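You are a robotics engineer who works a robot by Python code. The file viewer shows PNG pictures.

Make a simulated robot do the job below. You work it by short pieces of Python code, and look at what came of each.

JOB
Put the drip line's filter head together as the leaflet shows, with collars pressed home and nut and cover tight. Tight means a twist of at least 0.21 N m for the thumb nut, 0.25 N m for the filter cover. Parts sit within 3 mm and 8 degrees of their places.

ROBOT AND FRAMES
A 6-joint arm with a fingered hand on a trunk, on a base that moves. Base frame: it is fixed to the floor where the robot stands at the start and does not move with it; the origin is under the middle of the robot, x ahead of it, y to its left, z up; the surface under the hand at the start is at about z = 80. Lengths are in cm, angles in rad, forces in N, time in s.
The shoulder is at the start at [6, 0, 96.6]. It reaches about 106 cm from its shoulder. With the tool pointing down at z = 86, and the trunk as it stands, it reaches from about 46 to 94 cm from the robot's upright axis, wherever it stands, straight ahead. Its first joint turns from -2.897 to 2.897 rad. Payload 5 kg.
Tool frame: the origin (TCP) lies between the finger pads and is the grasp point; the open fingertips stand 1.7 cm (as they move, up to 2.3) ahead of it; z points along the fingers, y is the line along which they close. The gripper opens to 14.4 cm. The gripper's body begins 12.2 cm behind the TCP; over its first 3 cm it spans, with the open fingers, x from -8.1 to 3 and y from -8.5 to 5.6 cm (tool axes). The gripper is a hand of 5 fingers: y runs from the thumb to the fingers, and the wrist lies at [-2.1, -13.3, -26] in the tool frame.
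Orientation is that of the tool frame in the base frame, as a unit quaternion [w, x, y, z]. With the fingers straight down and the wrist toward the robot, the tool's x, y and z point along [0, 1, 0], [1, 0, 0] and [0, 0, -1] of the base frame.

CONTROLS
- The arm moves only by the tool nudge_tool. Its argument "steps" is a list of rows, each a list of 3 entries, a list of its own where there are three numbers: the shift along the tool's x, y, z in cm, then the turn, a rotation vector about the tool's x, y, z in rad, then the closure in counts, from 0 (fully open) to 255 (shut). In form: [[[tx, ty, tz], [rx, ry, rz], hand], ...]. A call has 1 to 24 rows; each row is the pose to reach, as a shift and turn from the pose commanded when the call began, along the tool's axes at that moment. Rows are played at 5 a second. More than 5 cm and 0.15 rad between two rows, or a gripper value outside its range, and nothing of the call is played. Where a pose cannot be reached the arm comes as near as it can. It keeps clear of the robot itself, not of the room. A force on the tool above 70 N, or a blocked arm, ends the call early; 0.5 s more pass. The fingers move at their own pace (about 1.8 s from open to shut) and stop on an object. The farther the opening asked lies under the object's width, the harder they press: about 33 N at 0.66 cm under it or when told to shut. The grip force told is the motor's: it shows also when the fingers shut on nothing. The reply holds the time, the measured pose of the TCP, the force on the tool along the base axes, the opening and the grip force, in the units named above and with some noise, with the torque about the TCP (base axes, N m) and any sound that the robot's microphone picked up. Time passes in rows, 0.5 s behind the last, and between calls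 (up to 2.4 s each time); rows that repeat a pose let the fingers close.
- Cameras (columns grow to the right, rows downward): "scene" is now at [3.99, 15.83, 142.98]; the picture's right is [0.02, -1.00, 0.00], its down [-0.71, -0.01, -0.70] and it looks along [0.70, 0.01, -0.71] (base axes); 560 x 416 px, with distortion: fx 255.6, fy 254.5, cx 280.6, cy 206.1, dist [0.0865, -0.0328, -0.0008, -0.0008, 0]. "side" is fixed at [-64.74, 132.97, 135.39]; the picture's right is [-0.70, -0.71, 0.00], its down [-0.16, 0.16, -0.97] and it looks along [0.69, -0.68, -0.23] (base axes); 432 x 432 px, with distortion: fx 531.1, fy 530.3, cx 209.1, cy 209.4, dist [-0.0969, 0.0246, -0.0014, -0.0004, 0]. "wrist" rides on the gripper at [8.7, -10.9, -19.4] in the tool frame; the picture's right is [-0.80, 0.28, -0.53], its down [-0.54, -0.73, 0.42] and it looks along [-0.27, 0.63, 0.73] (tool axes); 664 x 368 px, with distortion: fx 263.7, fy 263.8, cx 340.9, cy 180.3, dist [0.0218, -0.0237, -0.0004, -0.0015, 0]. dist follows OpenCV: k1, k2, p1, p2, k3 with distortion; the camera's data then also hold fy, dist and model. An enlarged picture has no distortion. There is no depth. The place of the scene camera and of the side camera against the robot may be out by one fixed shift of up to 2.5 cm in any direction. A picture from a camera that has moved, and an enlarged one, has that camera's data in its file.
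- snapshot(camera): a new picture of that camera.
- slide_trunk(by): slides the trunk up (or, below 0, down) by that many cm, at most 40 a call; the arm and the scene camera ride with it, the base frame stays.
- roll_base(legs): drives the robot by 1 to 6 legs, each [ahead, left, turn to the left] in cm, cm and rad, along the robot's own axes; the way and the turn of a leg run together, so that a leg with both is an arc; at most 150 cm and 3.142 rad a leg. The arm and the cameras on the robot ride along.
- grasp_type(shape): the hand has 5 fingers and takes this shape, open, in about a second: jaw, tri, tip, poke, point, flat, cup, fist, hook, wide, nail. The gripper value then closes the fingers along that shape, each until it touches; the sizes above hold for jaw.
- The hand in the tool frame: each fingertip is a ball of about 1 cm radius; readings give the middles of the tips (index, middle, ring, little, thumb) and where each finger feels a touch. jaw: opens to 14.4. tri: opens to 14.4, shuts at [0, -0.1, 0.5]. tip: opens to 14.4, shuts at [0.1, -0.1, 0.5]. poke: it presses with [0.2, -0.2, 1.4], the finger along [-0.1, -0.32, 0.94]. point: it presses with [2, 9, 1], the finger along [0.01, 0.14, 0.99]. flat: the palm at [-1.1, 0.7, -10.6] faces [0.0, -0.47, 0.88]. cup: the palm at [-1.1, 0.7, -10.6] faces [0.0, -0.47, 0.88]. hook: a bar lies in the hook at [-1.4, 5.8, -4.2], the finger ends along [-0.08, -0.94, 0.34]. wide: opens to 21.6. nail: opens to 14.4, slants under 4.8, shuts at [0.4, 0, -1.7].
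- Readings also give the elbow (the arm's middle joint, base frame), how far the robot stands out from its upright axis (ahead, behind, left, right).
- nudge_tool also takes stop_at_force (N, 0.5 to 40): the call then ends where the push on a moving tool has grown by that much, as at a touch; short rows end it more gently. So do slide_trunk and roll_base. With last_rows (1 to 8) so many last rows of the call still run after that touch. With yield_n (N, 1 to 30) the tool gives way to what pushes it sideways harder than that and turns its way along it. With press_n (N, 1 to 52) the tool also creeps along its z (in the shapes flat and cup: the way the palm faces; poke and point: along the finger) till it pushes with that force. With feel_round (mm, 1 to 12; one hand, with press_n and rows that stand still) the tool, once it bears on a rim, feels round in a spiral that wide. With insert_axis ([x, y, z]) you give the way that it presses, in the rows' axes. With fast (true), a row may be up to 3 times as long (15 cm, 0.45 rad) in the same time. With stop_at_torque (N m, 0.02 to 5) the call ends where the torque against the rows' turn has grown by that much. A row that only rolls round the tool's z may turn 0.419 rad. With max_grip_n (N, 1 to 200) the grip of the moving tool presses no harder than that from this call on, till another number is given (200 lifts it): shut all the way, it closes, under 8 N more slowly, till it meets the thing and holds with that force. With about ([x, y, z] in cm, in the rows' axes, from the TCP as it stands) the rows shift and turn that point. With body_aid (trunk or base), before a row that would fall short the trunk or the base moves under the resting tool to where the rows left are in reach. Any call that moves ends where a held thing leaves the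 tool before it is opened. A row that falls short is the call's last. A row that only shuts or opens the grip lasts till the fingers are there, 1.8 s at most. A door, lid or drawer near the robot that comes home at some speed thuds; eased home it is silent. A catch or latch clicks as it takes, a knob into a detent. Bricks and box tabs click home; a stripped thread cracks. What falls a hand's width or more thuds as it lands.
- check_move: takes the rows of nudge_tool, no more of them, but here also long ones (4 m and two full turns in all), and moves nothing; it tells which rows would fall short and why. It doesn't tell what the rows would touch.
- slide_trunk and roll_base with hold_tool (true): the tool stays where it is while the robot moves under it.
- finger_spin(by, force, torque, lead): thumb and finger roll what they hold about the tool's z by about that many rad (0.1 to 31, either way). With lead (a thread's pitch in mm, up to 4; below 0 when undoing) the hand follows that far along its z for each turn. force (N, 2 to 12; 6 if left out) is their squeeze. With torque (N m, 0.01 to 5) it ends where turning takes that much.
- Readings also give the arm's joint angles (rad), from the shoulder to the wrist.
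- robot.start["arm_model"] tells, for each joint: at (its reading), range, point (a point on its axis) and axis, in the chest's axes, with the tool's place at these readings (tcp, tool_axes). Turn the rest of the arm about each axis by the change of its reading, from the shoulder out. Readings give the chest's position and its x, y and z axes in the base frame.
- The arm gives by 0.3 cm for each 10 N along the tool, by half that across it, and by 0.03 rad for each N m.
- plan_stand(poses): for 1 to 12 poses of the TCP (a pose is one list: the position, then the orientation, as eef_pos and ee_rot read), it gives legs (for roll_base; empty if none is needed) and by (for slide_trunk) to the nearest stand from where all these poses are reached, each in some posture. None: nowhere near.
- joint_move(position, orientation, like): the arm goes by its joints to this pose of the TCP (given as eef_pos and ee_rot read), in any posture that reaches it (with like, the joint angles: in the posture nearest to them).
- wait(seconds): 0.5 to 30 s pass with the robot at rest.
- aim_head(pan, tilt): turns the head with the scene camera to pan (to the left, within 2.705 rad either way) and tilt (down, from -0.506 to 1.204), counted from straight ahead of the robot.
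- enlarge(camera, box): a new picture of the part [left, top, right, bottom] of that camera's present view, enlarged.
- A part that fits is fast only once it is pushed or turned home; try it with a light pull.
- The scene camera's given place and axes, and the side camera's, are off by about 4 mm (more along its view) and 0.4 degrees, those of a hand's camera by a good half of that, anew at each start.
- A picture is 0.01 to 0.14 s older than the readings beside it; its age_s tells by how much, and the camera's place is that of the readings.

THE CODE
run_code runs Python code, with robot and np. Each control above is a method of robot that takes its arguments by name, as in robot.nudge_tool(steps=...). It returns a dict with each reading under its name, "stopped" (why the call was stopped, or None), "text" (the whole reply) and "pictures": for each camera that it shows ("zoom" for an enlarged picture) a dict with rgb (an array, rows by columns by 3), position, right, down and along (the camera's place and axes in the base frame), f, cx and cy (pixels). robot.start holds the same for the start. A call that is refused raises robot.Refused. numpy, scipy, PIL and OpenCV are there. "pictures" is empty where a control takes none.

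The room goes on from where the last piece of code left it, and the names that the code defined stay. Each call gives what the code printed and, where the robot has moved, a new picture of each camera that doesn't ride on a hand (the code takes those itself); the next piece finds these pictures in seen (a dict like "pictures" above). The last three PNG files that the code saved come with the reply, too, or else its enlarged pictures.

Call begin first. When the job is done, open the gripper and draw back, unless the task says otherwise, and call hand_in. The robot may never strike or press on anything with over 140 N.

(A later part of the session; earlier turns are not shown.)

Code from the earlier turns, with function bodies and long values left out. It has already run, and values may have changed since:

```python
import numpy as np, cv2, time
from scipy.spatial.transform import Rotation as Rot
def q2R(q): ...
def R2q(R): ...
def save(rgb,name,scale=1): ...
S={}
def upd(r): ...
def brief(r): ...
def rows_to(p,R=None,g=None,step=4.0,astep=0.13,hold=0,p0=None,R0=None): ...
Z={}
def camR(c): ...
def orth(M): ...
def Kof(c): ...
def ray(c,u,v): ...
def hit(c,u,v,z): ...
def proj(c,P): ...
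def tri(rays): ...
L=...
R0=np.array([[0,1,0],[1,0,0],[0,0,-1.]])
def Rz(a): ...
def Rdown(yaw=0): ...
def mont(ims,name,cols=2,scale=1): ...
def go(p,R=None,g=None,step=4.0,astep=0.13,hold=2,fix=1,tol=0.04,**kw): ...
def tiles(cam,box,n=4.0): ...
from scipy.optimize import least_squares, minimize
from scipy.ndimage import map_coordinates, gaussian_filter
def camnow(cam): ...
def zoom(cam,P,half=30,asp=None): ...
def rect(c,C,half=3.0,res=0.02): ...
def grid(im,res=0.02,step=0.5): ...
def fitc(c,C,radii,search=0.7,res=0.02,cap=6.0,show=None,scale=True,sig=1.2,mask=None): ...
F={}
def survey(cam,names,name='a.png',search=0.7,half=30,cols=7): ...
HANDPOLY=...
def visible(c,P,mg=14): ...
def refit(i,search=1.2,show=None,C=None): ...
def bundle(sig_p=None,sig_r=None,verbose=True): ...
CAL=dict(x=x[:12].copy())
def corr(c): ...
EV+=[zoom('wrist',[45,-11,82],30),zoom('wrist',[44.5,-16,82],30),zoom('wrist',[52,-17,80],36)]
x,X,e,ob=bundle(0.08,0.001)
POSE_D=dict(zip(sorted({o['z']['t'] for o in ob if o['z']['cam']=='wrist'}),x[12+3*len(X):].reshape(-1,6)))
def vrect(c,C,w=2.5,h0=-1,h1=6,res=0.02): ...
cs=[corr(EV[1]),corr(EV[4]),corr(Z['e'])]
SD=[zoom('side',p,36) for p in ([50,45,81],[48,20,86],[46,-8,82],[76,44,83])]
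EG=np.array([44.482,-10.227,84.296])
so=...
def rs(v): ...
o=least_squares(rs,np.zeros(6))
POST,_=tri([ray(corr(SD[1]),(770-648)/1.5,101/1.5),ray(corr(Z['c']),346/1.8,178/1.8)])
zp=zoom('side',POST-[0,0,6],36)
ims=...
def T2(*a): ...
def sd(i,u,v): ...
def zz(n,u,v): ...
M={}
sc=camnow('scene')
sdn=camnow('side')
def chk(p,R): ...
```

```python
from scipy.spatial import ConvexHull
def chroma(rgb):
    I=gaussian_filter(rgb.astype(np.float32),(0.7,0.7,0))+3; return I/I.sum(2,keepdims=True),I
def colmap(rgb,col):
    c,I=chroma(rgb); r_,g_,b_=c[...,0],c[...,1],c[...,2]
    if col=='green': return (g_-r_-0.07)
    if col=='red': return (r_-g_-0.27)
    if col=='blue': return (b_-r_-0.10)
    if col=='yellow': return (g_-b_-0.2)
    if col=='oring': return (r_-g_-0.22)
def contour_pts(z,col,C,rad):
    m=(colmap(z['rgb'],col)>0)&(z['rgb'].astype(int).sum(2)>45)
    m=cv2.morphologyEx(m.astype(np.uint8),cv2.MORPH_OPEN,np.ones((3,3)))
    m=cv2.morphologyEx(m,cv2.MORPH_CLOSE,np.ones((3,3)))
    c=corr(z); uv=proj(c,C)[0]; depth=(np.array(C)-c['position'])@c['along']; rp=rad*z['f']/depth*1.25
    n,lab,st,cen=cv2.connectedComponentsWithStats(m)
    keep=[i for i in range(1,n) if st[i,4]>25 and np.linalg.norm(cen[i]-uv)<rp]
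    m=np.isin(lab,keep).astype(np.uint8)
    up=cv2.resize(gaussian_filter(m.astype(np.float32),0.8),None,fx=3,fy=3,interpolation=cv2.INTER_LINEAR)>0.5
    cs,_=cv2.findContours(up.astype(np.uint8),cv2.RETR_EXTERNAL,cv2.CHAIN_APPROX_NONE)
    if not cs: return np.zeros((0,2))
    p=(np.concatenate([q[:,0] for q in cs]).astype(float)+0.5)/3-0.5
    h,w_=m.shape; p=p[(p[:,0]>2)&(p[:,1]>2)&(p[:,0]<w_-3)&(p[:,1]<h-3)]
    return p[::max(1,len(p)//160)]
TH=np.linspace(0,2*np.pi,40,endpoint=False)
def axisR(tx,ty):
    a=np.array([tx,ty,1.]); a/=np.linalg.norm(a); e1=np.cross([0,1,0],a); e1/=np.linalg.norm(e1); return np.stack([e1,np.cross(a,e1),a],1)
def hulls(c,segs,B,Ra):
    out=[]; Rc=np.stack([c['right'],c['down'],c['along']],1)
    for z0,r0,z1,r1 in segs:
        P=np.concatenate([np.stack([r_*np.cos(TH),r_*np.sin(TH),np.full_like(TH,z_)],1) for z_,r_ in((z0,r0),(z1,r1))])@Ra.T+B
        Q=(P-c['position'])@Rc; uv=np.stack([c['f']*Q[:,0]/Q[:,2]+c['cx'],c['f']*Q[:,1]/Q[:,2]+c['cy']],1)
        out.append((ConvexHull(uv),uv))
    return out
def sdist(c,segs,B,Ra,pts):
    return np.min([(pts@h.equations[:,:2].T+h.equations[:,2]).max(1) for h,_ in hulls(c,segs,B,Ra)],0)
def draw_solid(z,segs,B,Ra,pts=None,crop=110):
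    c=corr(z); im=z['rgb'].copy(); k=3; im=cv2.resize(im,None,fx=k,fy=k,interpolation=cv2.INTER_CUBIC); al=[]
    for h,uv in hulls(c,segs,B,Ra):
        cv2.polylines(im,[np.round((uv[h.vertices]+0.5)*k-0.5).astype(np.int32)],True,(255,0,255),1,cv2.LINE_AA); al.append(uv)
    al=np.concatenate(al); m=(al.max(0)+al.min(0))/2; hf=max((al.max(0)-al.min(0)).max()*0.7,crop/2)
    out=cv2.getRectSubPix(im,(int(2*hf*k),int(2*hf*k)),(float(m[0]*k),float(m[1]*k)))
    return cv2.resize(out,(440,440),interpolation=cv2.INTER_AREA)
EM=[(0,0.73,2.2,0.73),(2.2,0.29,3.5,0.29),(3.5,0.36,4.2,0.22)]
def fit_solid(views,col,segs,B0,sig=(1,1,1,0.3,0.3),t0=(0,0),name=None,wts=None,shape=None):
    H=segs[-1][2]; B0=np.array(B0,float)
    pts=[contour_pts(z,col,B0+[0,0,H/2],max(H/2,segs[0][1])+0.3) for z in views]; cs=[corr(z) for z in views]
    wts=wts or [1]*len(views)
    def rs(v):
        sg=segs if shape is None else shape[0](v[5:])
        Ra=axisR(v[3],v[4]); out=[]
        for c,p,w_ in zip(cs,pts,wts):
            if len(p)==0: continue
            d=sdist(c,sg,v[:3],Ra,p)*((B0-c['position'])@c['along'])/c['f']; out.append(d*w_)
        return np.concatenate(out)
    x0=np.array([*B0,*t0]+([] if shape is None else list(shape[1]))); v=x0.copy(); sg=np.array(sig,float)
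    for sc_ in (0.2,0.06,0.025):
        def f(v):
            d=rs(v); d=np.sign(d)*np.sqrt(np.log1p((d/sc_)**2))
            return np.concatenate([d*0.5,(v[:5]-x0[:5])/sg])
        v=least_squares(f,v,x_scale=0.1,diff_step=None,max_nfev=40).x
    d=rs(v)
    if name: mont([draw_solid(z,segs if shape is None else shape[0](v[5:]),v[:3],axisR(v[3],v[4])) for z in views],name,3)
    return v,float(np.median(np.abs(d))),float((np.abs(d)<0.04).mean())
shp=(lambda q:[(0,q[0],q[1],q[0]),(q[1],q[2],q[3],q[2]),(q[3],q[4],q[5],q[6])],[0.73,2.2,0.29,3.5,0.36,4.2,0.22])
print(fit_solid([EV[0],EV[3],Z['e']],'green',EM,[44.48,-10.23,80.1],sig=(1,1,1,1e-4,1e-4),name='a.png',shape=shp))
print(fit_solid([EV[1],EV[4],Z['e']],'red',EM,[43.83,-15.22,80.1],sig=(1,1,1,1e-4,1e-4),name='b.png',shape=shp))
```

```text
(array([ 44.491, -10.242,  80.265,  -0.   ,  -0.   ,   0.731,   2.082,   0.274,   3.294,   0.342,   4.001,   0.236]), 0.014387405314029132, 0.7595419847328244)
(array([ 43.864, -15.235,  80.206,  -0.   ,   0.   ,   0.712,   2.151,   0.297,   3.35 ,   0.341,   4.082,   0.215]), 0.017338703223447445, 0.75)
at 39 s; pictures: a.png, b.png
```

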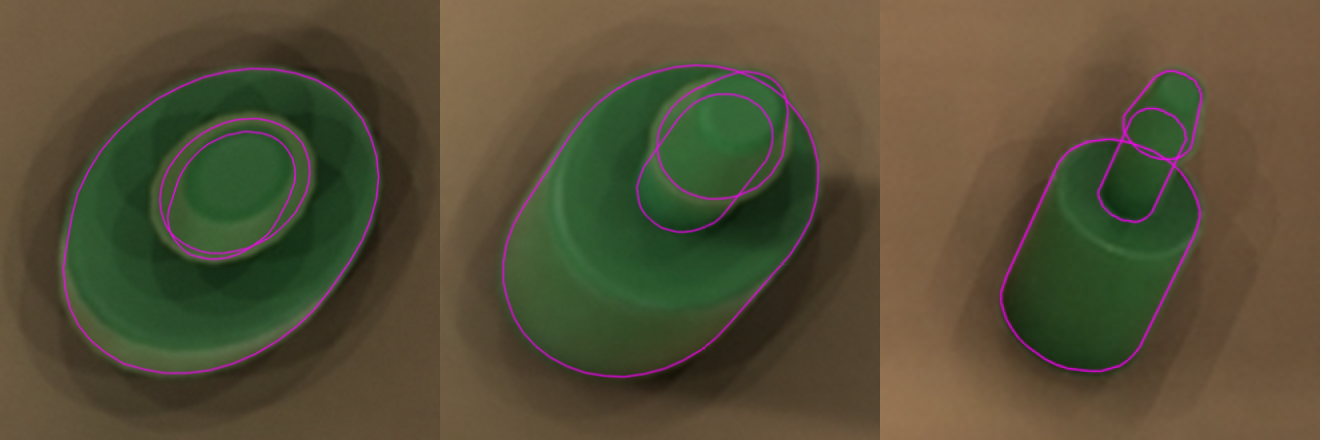

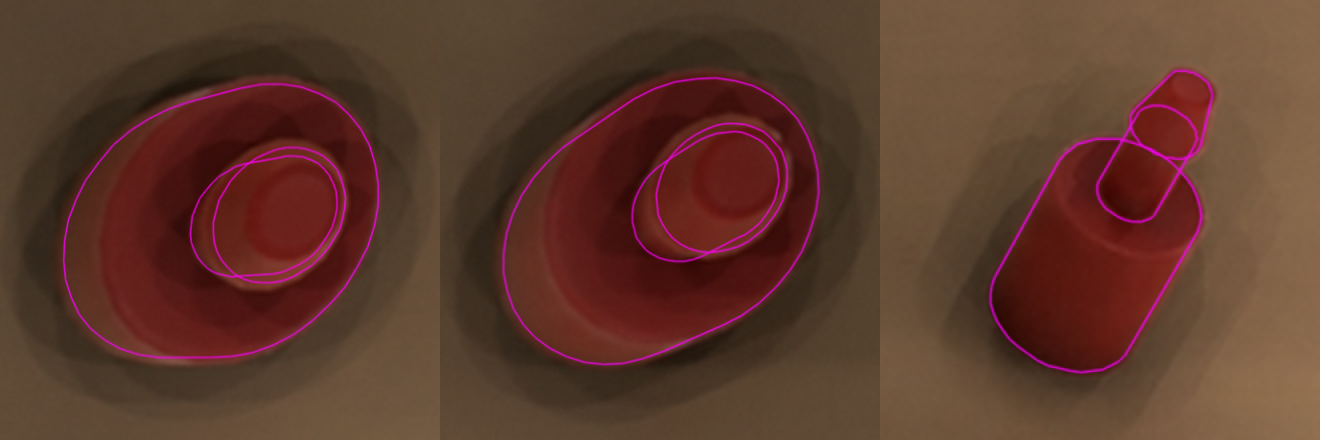

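```python
EM=[(0,0.62,0.12,0.73),(0.12,0.73,2.2,0.73),(2.2,0.29,3.4,0.29),(3.4,0.35,4.15,0.23)]
TZ=80.14
def tipsW(r=None):
    r=r or S['r']; return S['p']+np.array(r['fingertips'])@S['R'].T
def draw_tips(z,rad=1.0,k=1):
    c=corr(z); im=z['rgb'].copy()
    for P in tipsW()[[0,4]]:
        d=P-c['position']; d/=np.linalg.norm(d); e1=np.cross(d,[0,0,1]); e1/=np.linalg.norm(e1); e2=np.cross(d,e1)
        uv=proj(c,P+rad*(np.outer(np.cos(TH),e1)+np.outer(np.sin(TH),e2)))
        cv2.polylines(im,[np.round(uv).astype(np.int32)],True,(0,255,255),1,cv2.LINE_AA)
        u=proj(c,P)[0]; cv2.circle(im,(int(round(u[0])),int(round(u[1]))),1,(0,255,255),-1)
    return im
G0=np.array([44.49,-10.24,TZ])
r=go([44.6,-10.25,94],R0,g=200,fix=0); brief(r)
r=go([44.6,-10.25,87],R0,fix=1,step=2.5); brief(r); print(r['fingertips'],r['joint angles'])
z=zoom('wrist',G0+[0,0,4],50)
v=fit_solid([z],'green',EM,G0,sig=(1,1,1e-4,1e-4,1e-4)); print(v)
zs_=zoom('side',S['p']-[0,0,2],36); zc=zoom('scene',S['p']-[0,0,2],35)
mont([draw_tips(z)],'a.png',1,1.6); mont([draw_tips(zs_),draw_tips(zc)],'b.png',2,1.3)
```

```text
t 41.1 p [44.67, -10.17, 93.97] q [0.0, 0.705, 0.709, 0.0] F [-0.2, 0.4, 0.5] T [0.02, 0.01, -0.01] w 2.79 gf 0.1 stop None
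t 42.9 p [44.49, -10.23, 87.02] q [-0.001, 0.708, 0.706, 0.0] F [0.2, -0.1, -1.3] T [-0.01, -0.01, 0.02] w 2.79 gf 0.1 stop None
[[0.07, 2.44, 0.67], [-1.26, -0.45, -6.6], [-3.53, -1.04, -7.8], [-5.18, -1.17, -8.75], [-0.01, -2.76, 0.48]] [0.457, -0.367, 0.0, 2.484, 0.436, 0.583, -1.047]
(array([ 44.461, -10.222,  80.14 ,  -0.   ,   0.   ]), 0.008417325174459542, 0.8685714285714285)
at 43 s; pictures: scene, side, a.png, b.png
```

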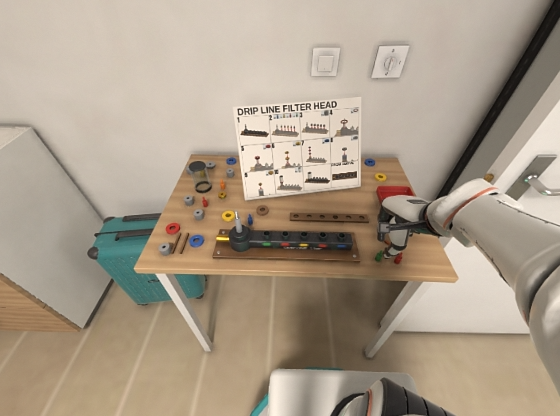

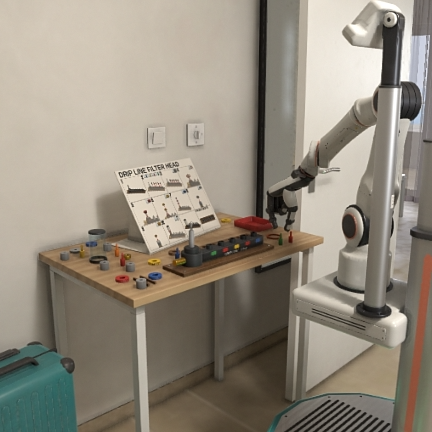

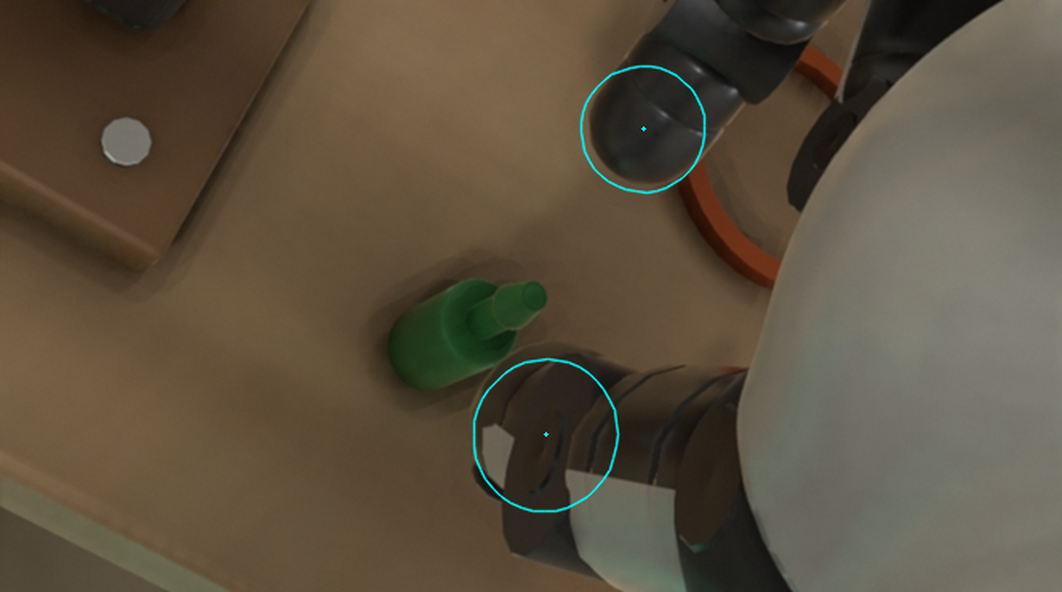

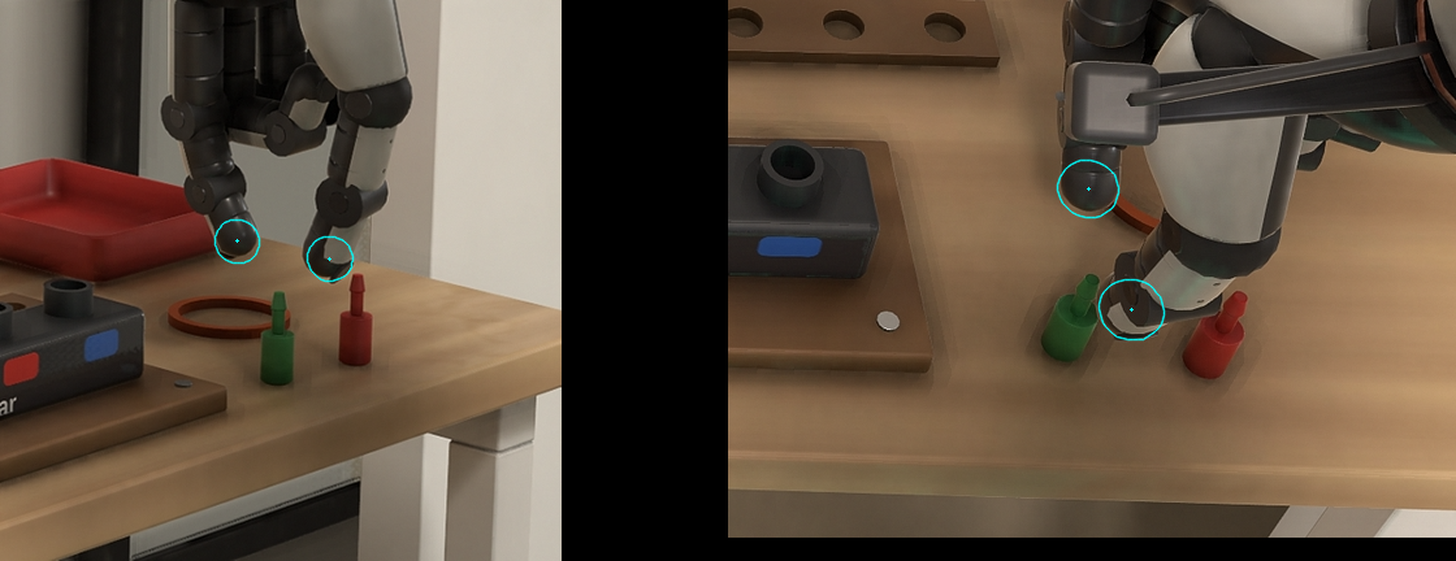

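```python
def inTool(P): return S['R'].T@(np.array(P)-S['p'])
r=go([44.6,-10.25,82.5],R0,fix=1,step=1.5,stop_at_force=5); brief(r)
z=zoom('wrist',G0+[0,0,2],40)
v=fit_solid([z],'green',EM,G0,sig=(1,1,1e-4,1e-4,1e-4)); print(v, inTool(v[0][:3]+[0,0,1.8]))
zs_=zoom('side',S['p'],36); zc=zoom('scene',S['p'],35)
mont([draw_tips(z)],'a.png',1,1.6); mont([draw_tips(zs_),draw_tips(zc)],'b.png',2,1.3)
```

```text
t 45.9 p [44.63, -10.36, 82.48] q [0.001, 0.707, 0.707, -0.002] F [-0.3, 0.0, -0.3] T [0.03, -0.03, 0.03] w 2.79 gf 0.1 stop None
(array([ 44.385, -10.178,  80.14 ,   0.   ,   0.   ]), 0.034445194029529114, 0.5240963855421686) [ 0.184 -0.244  0.54 ]
at 46 s; pictures: scene, side, a.png, b.png
```

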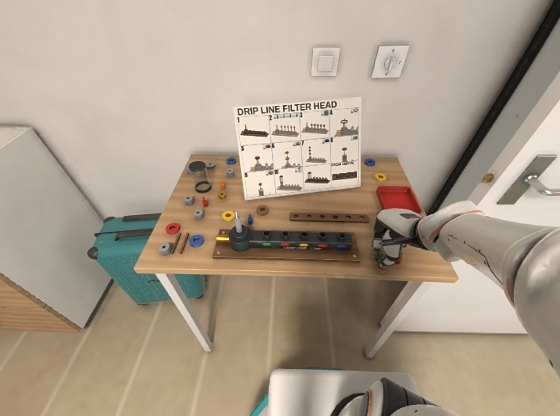

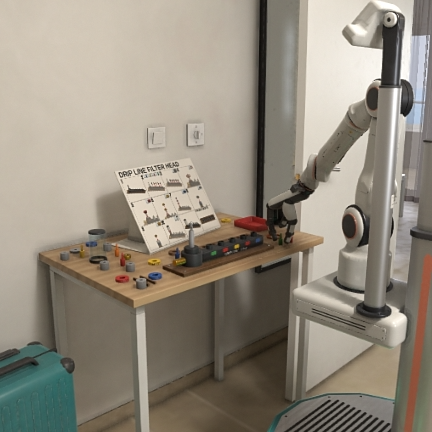

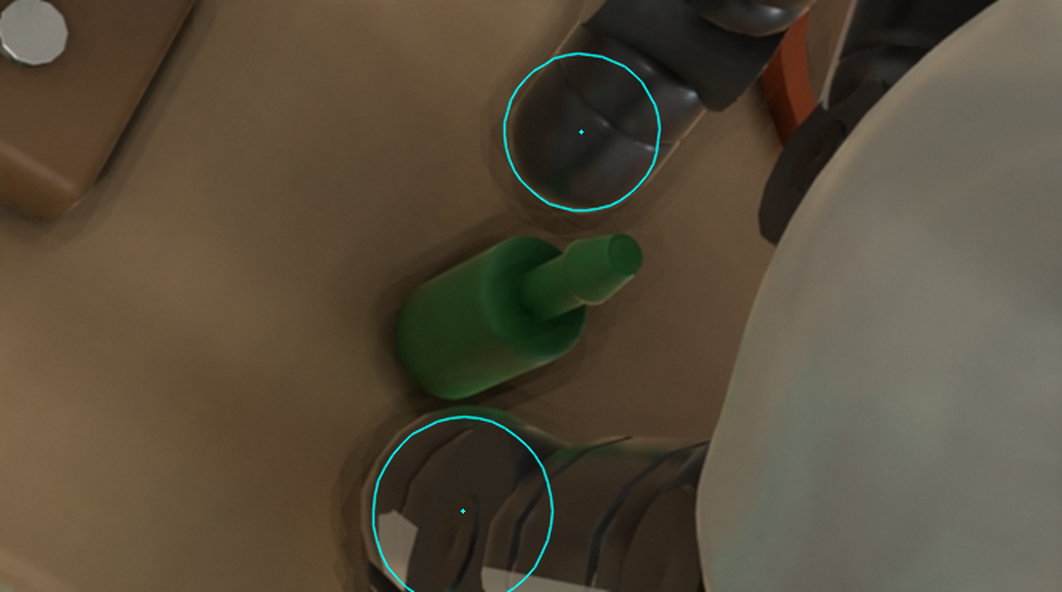

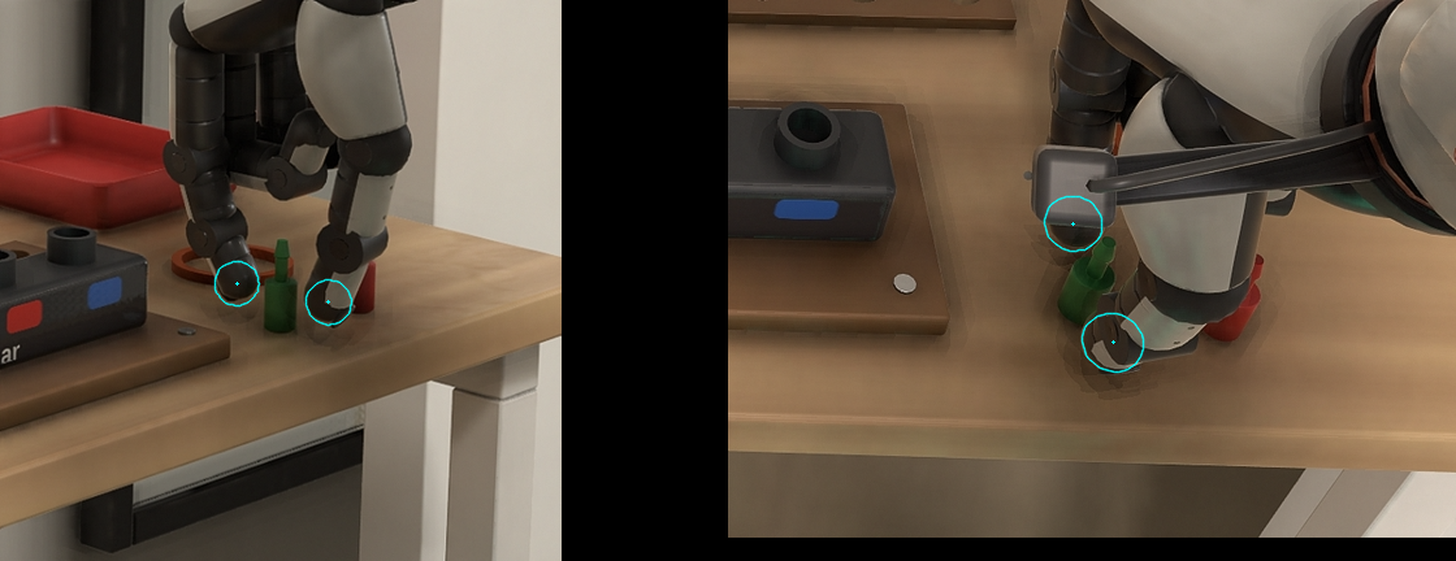

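```python
def sil_samples(c,segs,B,Ra,n=150):
    hs=hulls(c,segs,B,Ra); P=[];N=[]
    tot=sum(h.area for h,_ in hs); ds=max(tot/n/1.3,1.5)
    for i,(h,uv) in enumerate(hs):
        v=uv[h.vertices]; v=np.vstack([v,v[:1]]); sl=np.r_[0,np.cumsum(np.linalg.norm(np.diff(v,axis=0),axis=1))]
        s=np.arange(0,sl[-1],ds); p=np.stack([np.interp(s,sl,v[:,0]),np.interp(s,sl,v[:,1])],1)
        nn=h.equations[(p@h.equations[:,:2].T+h.equations[:,2]).argmax(1),:2]
        ok=np.ones(len(p),bool)
        for j,(h2,_) in enumerate(hs):
            if j!=i: ok&=(p@h2.equations[:,:2].T+h2.equations[:,2]).max(1)>1.0
        P.append(p[ok]);N.append(nn[ok])
    return np.concatenate(P),np.concatenate(N)
def cval(rgb,col):
    I=gaussian_filter(rgb.astype(np.float32),(0.6,0.6,0)); r_,g_,b_=I[...,0],I[...,1],I[...,2]; s=I.sum(2)+12
    return dict(green=(g_-r_)/s,red=(r_-g_)/s,blue=(b_-r_)/s,yellow=(g_-b_)/s,oring=(r_-g_)/s,grey=(b_-r_)/s)[col]
CTH=dict(green=0.03,red=0.2,blue=0.06,yellow=0.16,oring=0.18,grey=-0.07)
def edge_pts(z,col,segs,B,Ra,rng=0.16):
    c=corr(z); p,n=sil_samples(c,segs,B,Ra); V=cval(z['rgb'],col)
    pxr=max(3,rng*c['f']/((B-c['position'])@c['along'])); s=np.arange(-pxr-2,pxr+2.01,0.5)
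    q=p[:,None]+n[:,None]*s[None,:,None]; pr=map_coordinates(V,[q[...,1],q[...,0]],order=1,mode='nearest')
    g=pr[:,:-4]-pr[:,4:]; ss=s[2:-2]; i=g.argmax(1); a=np.arange(len(p))
    ins=pr[a,np.maximum(i-4,0)]
    ok=(g[a,i]>0.025)&(i>0)&(i<len(ss)-1)&(ins>CTH[col])
    h,w_=V.shape; ok&=(p[:,0]>3)&(p[:,1]>3)&(p[:,0]<w_-4)&(p[:,1]<h-4)
    return (p+n*ss[i][:,None])[ok]
def fit2(views,col,segs,B0,sig=(1,1,1,0.3,0.3),t0=(0,0),name=None,wts=None,coarse=True):
    B0=np.array(B0,float); x0=np.array([*B0,*t0]); v=x0.copy(); sg=np.array(sig,float); wts=wts or [1]*len(views)
    if coarse: v=fit_solid(views,col,segs,B0,sig,t0,wts=wts)[0]
    cs=[corr(z) for z in views]
    for rng in (0.16,0.1):
        pts=[edge_pts(z,col,segs,v[:3],axisR(v[3],v[4]),rng) for z in views]
        def rs(v):
            Ra=axisR(v[3],v[4])
            return np.concatenate([sdist(c,segs,v[:3],Ra,p)*((B0-c['position'])@c['along'])/c['f']*w_ for c,p,w_ in zip(cs,pts,wts) if len(p)])
        def f(v):
            d=rs(v); d=np.sign(d)*np.sqrt(np.log1p((d/0.03)**2)); return np.concatenate([d*0.5,(v-x0)/sg])
        v=least_squares(f,v,x_scale=0.1,max_nfev=30).x
    d=rs(v)
    if name: mont([draw_solid(z,segs,v[:3],axisR(v[3],v[4])) for z in views],name,3)
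    return v,[len(p) for p in pts],round(float(np.median(np.abs(d))),3)
FIX=(1,1,1e-4,1e-4,1e-4)
print(fit2([z],'green',EM,G0,sig=FIX,name='a.png'))
print(fit2([z],'green',EM,G0,sig=(1,1,1,1e-4,1e-4)))
def nud(d,rv=(0,0,0),hold=2,n=1,**kw):
    """world-frame shift d and world-frame turn rv, relative to the commanded pose"""
    dt=S['R'].T@np.array(d,float); rt=S['R'].T@np.array(rv,float)
    rows=[[list(map(float,dt*i/n)),list(map(float,rt*i/n)),int(S['g'])] for i in range(1,n+1)]
    rows+=[rows[-1]]*hold
    r=upd(robot.nudge_tool(steps=rows,**kw))
    if r['stopped']: print('STOPPED',r['stopped'])
    return r
for d in ([0,0.1,0],[-0.1,0,0]):
    r=nud(d); z=zoom('wrist',G0+[0,0,2],40); v=fit2([z],'green',EM,G0,sig=FIX)
    print(d,S['p'],r['ee_rot'],v[0][:3],v[1:],inTool(v[0][:3]+[0,0,1.8]))
```

```text
(array([ 44.396, -10.18 ,  80.14 ,   0.   ,   0.   ]), [66], 0.013)
(array([44.071, -9.911, 80.692,  0.   ,  0.   ]), [65], 0.008)
[0, 0.1, 0] [ 44.63 -10.35  82.49] [0.001, 0.708, 0.706, -0.003] [ 44.393 -10.172  80.14 ] ([66], 0.019) [ 0.181 -0.236  0.55 ]
[-0.1, 0, 0] [ 44.62 -10.32  82.49] [0.001, 0.708, 0.706, -0.003] [ 44.567 -10.237  80.14 ] ([66], 0.012) [ 0.086 -0.052  0.55 ]
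at 47 s; pictures: scene, side, a.png
```

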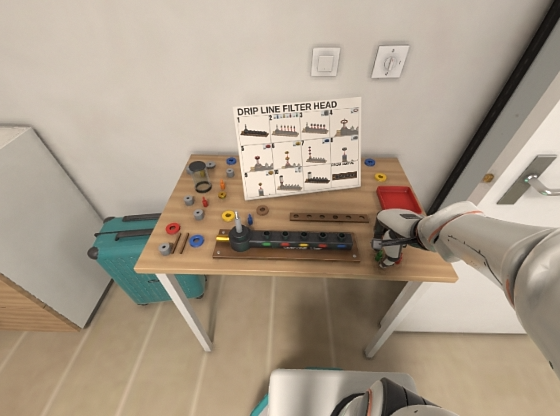

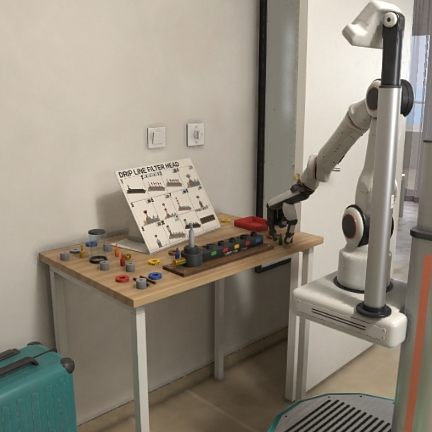

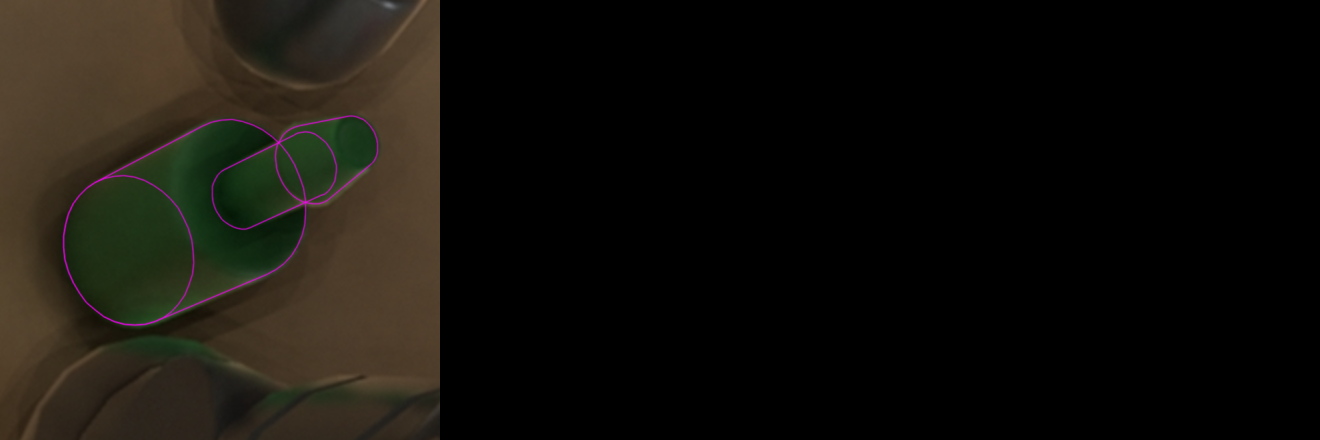

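```python
def grip(g,n=None,rows=3,**kw):
    S['g']=g
    if n is not None: kw['max_grip_n']=n
    r=upd(robot.nudge_tool(steps=[[[0,0,0],[0,0,0],int(g)]]*rows,**kw))
    if r['stopped']: print('STOPPED',r['stopped'])
    return r
r=grip(255,6,rows=4); print(r['text'])
z=zoom('wrist',G0+[0,0,2],40); zs_=zoom('side',S['p'],36); zc=zoom('scene',S['p'],35)
v=fit2([z],'green',EM,G0,sig=(1,1,1e-4,0.2,0.2)); print(v,inTool(v[0][:3]+[0,0,1.8]))
mont([draw_tips(z)],'a.png',1,1.6); mont([draw_tips(zs_),draw_tips(zc)],'b.png',2,1.3)
```

```text
time: 49.4
eef_pos: [44.62, -10.32, 82.49]
ee_rot: [0.001, 0.708, 0.706, -0.003]
ft_force: [0.4, 0.1, 0.2]
mean force: [-0.18, 0.08, 0.19]
ft_torque: [0.03, -0.01, 0.02]
gripper_width: 1.17
grasp_force: 6.6
shape: tip
fingertips: [[0.1, 1.4, 0.58], [-1.21, -0.56, -8.1], [-3.49, -0.87, -9.09], [-5.15, -0.82, -9.89], [0.01, -1.71, 0.39]]
touch: [[0.13, 0.61, 0.63], -, -, -, [0.14, -0.87, 0.39]]
joint angles: [0.454, -0.281, 0.0, 2.543, 0.651, 0.443, -1.213]
elbow: [0.64, 2.66, 131.7]
joints allow a turn about the tool's z of: [0.0, -1.745]
trunk travel left (down, up): [-37.5, 21.5]
robot x, y, heading: [0.21, -0.25, 0.001]
stands out: [50.7, 31.9, 31.9, 31.9]
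chest position: [0.12, -0.07, 96.72]
chest axes: [[1.0, 0.0, -0.0002], [0.0, 1.0, -0.0002], [0.0002, 0.0002, 1.0]]
head pan, tilt: [0.016, 0.792]
(array([44.658, -9.537, 80.14 , -0.01 , -0.201]), [40], 0.032) [0.787 0.037 0.545]
at 49 s; pictures: scene, side, a.png, b.png
```

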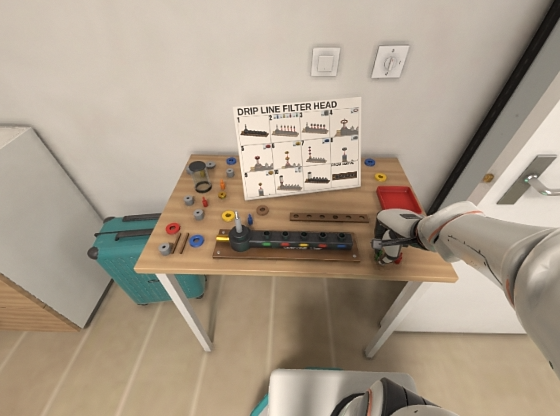

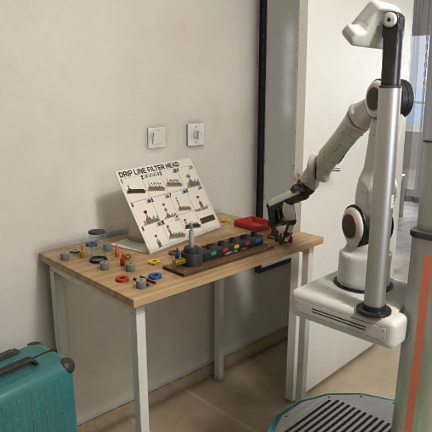

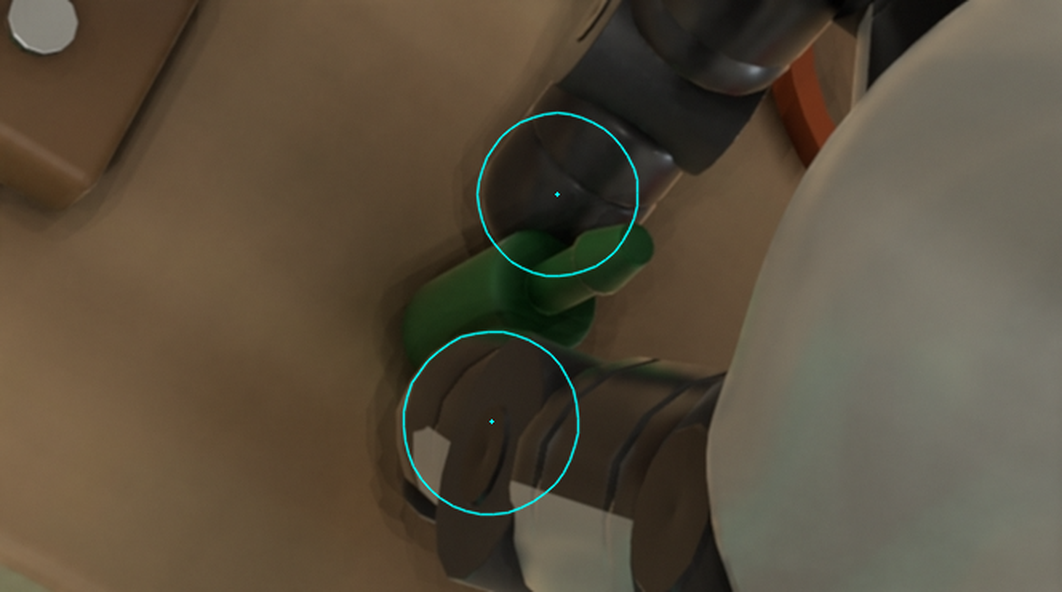

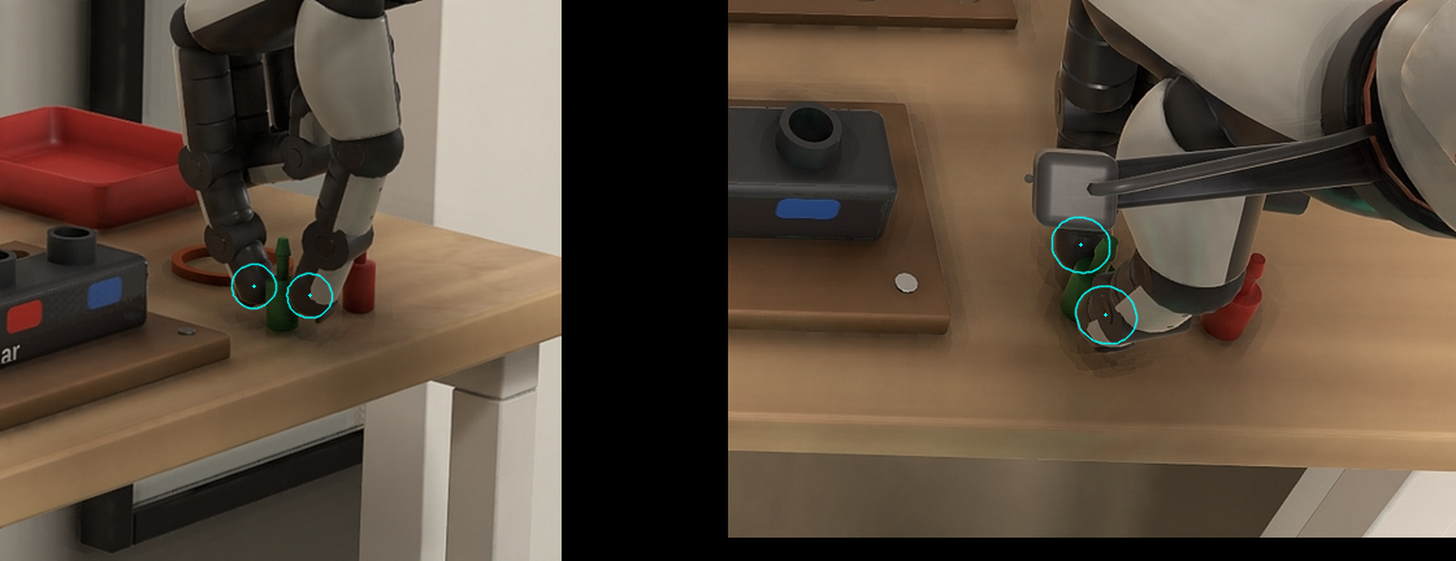

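```python
def touchmid(r=None):
    r=r or S['r']; t=r.get('touch'); 
    return t
print(touchmid())
v=fit2([z],'green',EM,S['p']+S['R']@[0.135,-0.13,2.35],sig=(0.1,0.1,0.02,0.03,0.03),coarse=False,name='c.png'); print(v,inTool(v[0][:3]))
r=nud([0,0,3],n=4,hold=0); r=go([46,-10.3,93],R0,fix=0,step=2.5); brief(r); print(r.get('touch'))
r=go([48.67,20.63,91.5],R0,fix=0,step=3); brief(r); print(r.get('touch'))
def localize(names,search=0.35,zs=None,show=None,half=32):
    """offset D of the true hand from its reading, from mapped circles"""
    c=camnow('wrist'); zs=[] if zs is None else zs; obs=[]
    for k in names:
        C=F[k]['C']
        if not visible(c,C,6): continue
        rr=max(F[k]['radii'])+0.2; ring=C+rr*np.array([[1,0,0],[-1,0,0],[0,1,0],[0,-1,0],[.7,.7,0],[-.7,.7,0],[.7,-.7,0],[-.7,-.7,0]]); z=None
        for q in zs:
            uv=proj(corr(q),ring); h_,w_=q['rgb'].shape[:2]
            if (uv>3).all() and (uv[:,0]<w_-3).all() and (uv[:,1]<h_-3).all(): z=q;break
        if z is None: z=zoom('wrist',C,half); zs.append(z)
        z.pop('D',None)
        P,s_,sc_=fitc(z,C,F[k]['radii'],search=search,show=show,scale=False)
        if sc_>0.75: obs.append((k,z,P,sc_))
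    if not obs: print('no features'); return np.zeros(6)
    def rs(D):
        out=[]
        for k,z,P,_ in obs:
            uv=proj(corr(z),P)[0]; out.append((hit(corr(dict(z,D=D)),uv[0],uv[1],P[2])-F[k]['C'])[:2]/0.012)
        return np.concatenate(out+[D[:2]/S.get('sigp',0.15),D[2:3]/0.04,D[3:]/0.001])
    o=least_squares(rs,np.zeros(6),loss='soft_l1',f_scale=2,x_scale=[.1,.1,.1,.001,.001,.001]); D=o.x
    print('loc',[(k,np.round((F[k]['C']-P)[:2],2).tolist(),round(s,1)) for k,_,P,s in obs],'D',D,'res',np.abs(rs(D)[:-6]).max().round(1))
    for z in zs: z['D']=D
    S['D']=D
    return D
def held_views(P,names,cams=('side','scene'),half=34):
    z=zoom('wrist',P,half); D=localize(names,zs=[z]); z['D']=D
    return [z]+[zoom(c,P,36 if c=='side' else 35) for c in cams],D
EB=np.array([0.135,-0.13,2.35])
vs,D=held_views(S['p']+S['R']@(EB-[0,0,1.5]),['s1','s2','scFL','yel1'])
v=fit2(vs,'green',EM,S['p']+D[:3]+S['R']@EB,sig=(0.2,0.2,0.1,0.1,0.1),coarse=False,name='a.png',wts=[1,0.4,0.5]); print(v,inTool(v[0][:3]-D[:3]))
mont([vs[0]],'b.png',1,1.5)
```

```text
[[0.13, 0.61, 0.63], None, None, None, [0.14, -0.87, 0.39]]
(array([ 44.507, -10.257,  80.141,   0.019,  -0.004]), [55], 0.012) [ 0.076 -0.107  2.349]
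t 51.9 p [46.16, -10.24, 93.22] q [0.0, 0.707, 0.707, 0.0] F [-0.3, -0.2, 0.3] T [-0.01, 0.04, -0.05] w 1.17 gf 6.5 stop None
[[0.08, 0.55, 0.63], None, None, None, [0.05, -0.82, 0.38]]
t 55.3 p [48.79, 20.66, 91.56] q [0.0, 0.705, 0.709, 0.001] F [-0.7, 0.5, 0.2] T [0.01, -0.02, 0.0] w 0.93 gf 5.9 stop None
[[0.1, 0.66, 0.63], None, None, None, [0.09, -0.8, 0.38]]
loc [('scFL', [-0.05, 0.02], np.float64(2.1)), ('yel1', [-0.04, 0.02], np.float64(1.4))] D [-0.05   0.015  0.008  0.    -0.     0.   ] res 0.3
(array([48.576, 20.853, 89.32 , -0.023, -0.006]), [53, 91, 0], 0.02) [ 0.175 -0.165  2.249]
at 55 s; pictures: scene, side, c.png, a.png, b.png
```

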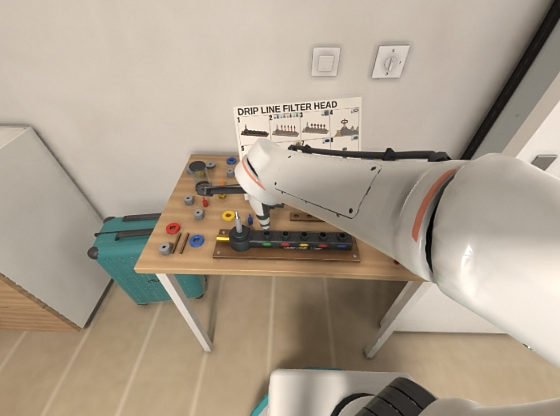

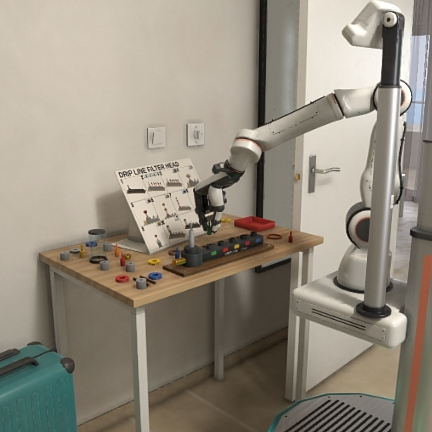

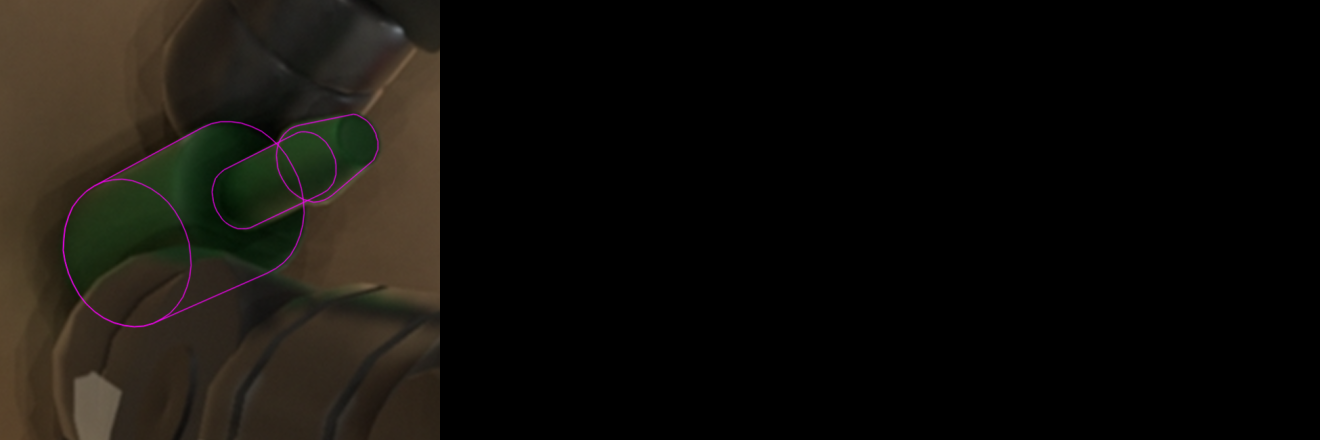

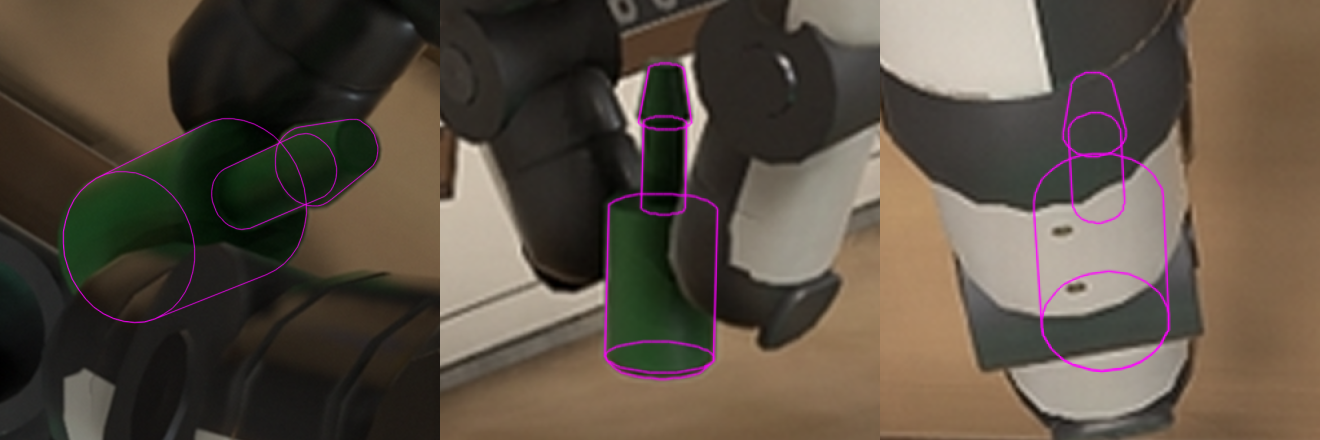

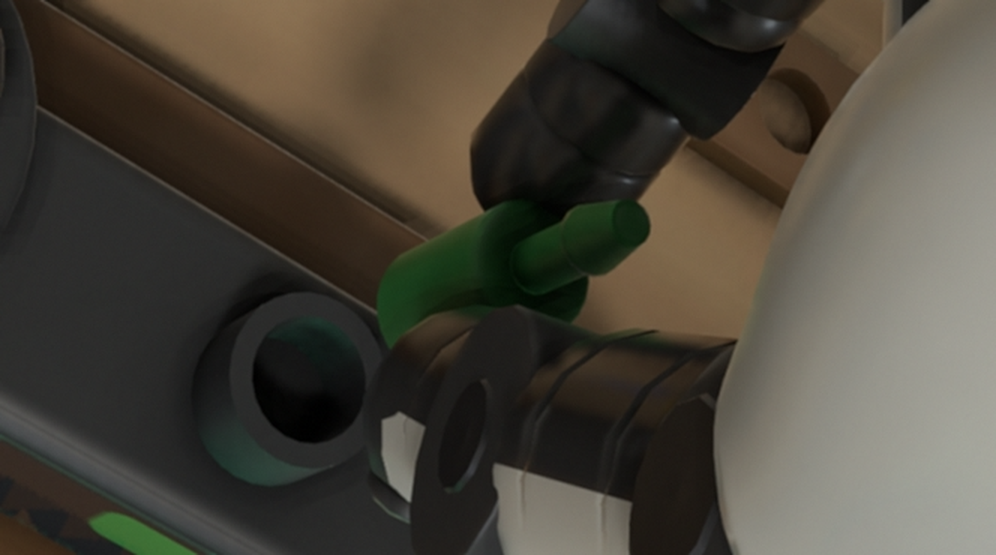

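```python
def visible(c,P,mg=14):
    uv=proj(corr(c),P)[0]; H,W_=c['rgb'].shape[:2]
    if not(mg<uv[0]<W_-mg and mg<uv[1]<H-mg): return False
    if c['cam']=='wrist': return cv2.pointPolygonTest(HANDPOLY,(float(uv[0]),float(uv[1])),True)<(-8 if mg>6 else -2)
    return True
def ptrue(): return S['p']+S['D'][:3]
def Rtrue(): return Rot.from_rotvec(S['D'][3:]).as_matrix()@S['R']
def servo(EB,target,names,tol=0.035,it=5,gain=0.8,ztol=0.12,**kw):
    """bring the tool point EB to the target, by the wrist camera"""
    for i in range(it+1):
        localize(names); e=np.array(target)-(ptrue()+Rtrue()@EB); print(' err',e)
        if (np.linalg.norm(e[:2])<tol and abs(e[2])<ztol) or i==it: break
        nud(e*gain if np.linalg.norm(e)<0.3 else e,hold=2,n=max(1,int(np.linalg.norm(e)/1.0)),**kw)
    return e
EB=np.array([0.11,-0.12,2.32])
tg=F['s1']['C']+[0,0,0.3]
r=nud(tg-(ptrue()+Rtrue()@EB),n=4); brief(r)
e=servo(EB,tg,['scFL','yel1','scNL','brown'])
vs,D=held_views(S['p']+S['R']@(EB-[0,0,1]),['scFL','yel1'],cams=('side',))
v=fit2(vs,'green',EM,ptrue()+S['R']@EB,sig=(0.2,0.2,0.1,0.1,0.1),coarse=False,wts=[1,0.4]); print(v,inTool(v[0][:3]-D[:3]))
def ringdraw(z,C,radii,im=None,k=1,col=(0,255,255)):
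    im=z['rgb'].copy() if im is None else im
    for r_ in radii:
        uv=proj(corr(z),np.array(C)+r_*np.stack([np.cos(TH),np.sin(TH),0*TH],1))
        for u in uv: cv2.circle(im,(int(round((u[0]+.5)*k-.5)),int(round((u[1]+.5)*k-.5))),0 if k==1 else 1,col,-1)
    return im
def crop(z,C,half,k=3,rings=()):
    im=cv2.resize(z['rgb'],None,fx=k,fy=k,interpolation=cv2.INTER_CUBIC)
    for c_,rad in rings: ringdraw(z,c_,rad,im,k)
    c=corr(z); u=(proj(c,C)[0]+.5)*k; hp=int(half*k*c['f']/((np.array(C)-c['position'])@c['along']))
    return cv2.resize(cv2.getRectSubPix(im,(2*hp,2*hp),(float(u[0]),float(u[1]))),(600,600),interpolation=cv2.INTER_AREA if hp>300 else cv2.INTER_CUBIC)
mont([crop(z,tg+[0,0,1],3,rings=[(F['s1']['C'],[0.787,1.1])]) for z in vs],'a.png',2)
```

```text
t 56.9 p [48.43, 20.71, 88.47] q [0.0, 0.705, 0.709, 0.001] F [0.1, 0.0, 0.1] T [-0.05, 0.03, 0.01] w 0.94 gf 6.0 stop None
loc [('scFL', [-0.03, 0.11], np.float64(2.1)), ('yel1', [-0.01, 0.1], np.float64(1.3)), ('scNL', [-0.02, 0.13], np.float64(2.0)), ('brown', [-0.01, 0.08], np.float64(0.8))] D [-0.047  0.11   0.03  -0.    -0.    -0.001] res 1.2
 err [ 0.275 -0.167  0.049]
loc [('scFL', [0.09, -0.08], np.float64(2.2)), ('yel1', [0.1, -0.07], np.float64(1.3)), ('scNL', [0.11, -0.07], np.float64(2.0)), ('brown', [0.12, -0.07], np.float64(0.8))] D [ 0.098 -0.069  0.01  -0.    -0.     0.   ] res 1.2
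 err [-0.204  0.259  0.049]
loc [('scFL', [-0.05, -0.11], np.float64(2.1)), ('yel1', [-0.01, -0.1], np.float64(1.3)), ('scNL', [-0.04, -0.11], np.float64(2.0)), ('brown', [0.0, -0.14], np.float64(0.8))] D [-0.058 -0.116  0.048 -0.    -0.001  0.   ] res 1.4
 err [ 0.046  0.089 -0.059]
loc [('scFL', [0.02, 0.01], np.float64(2.1)), ('yel1', [0.05, 0.02], np.float64(1.3)), ('scNL', [0.03, 0.01], np.float64(1.9)), ('brown', [0.08, -0.0], np.float64(0.8))] D [ 0.019  0.01   0.039 -0.    -0.001  0.001] res 1.5
 err [-0.072 -0.086  0.04 ]
loc [('scFL', [-0.14, 0.1], np.float64(2.1)), ('yel1', [-0.14, 0.11], np.float64(1.3)), ('scNL', [-0.12, 0.1], np.float64(1.9)), ('brown', [-0.11, 0.11], np.float64(0.8))] D [-0.117  0.109 -0.004 -0.001 -0.     0.001] res 1.2
 err [ 0.175 -0.115  0.153]
loc [('scFL', [0.05, 0.02], np.float64(2.1)), ('yel1', [0.09, 0.02], np.float64(1.3)), ('scNL', [0.06, 0.04], np.float64(1.9)), ('brown', [0.1, -0.03], np.float64(0.8))] D [ 0.015  0.013  0.074 -0.    -0.001 -0.001] res 1.3
 err [-0.108 -0.12  -0.155]
loc [('scFL', [0.05, 0.02], np.float64(2.2)), ('yel1', [0.09, 0.02], np.float64(1.4))] D [ 0.038  0.01   0.035  0.    -0.001 -0.   ] res 1.0
(array([48.604, 20.855, 86.342, -0.018, -0.012]), [53, 88], 0.02) [ 0.083 -0.187  2.323]
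at 60 s; pictures: scene, side, a.png
```

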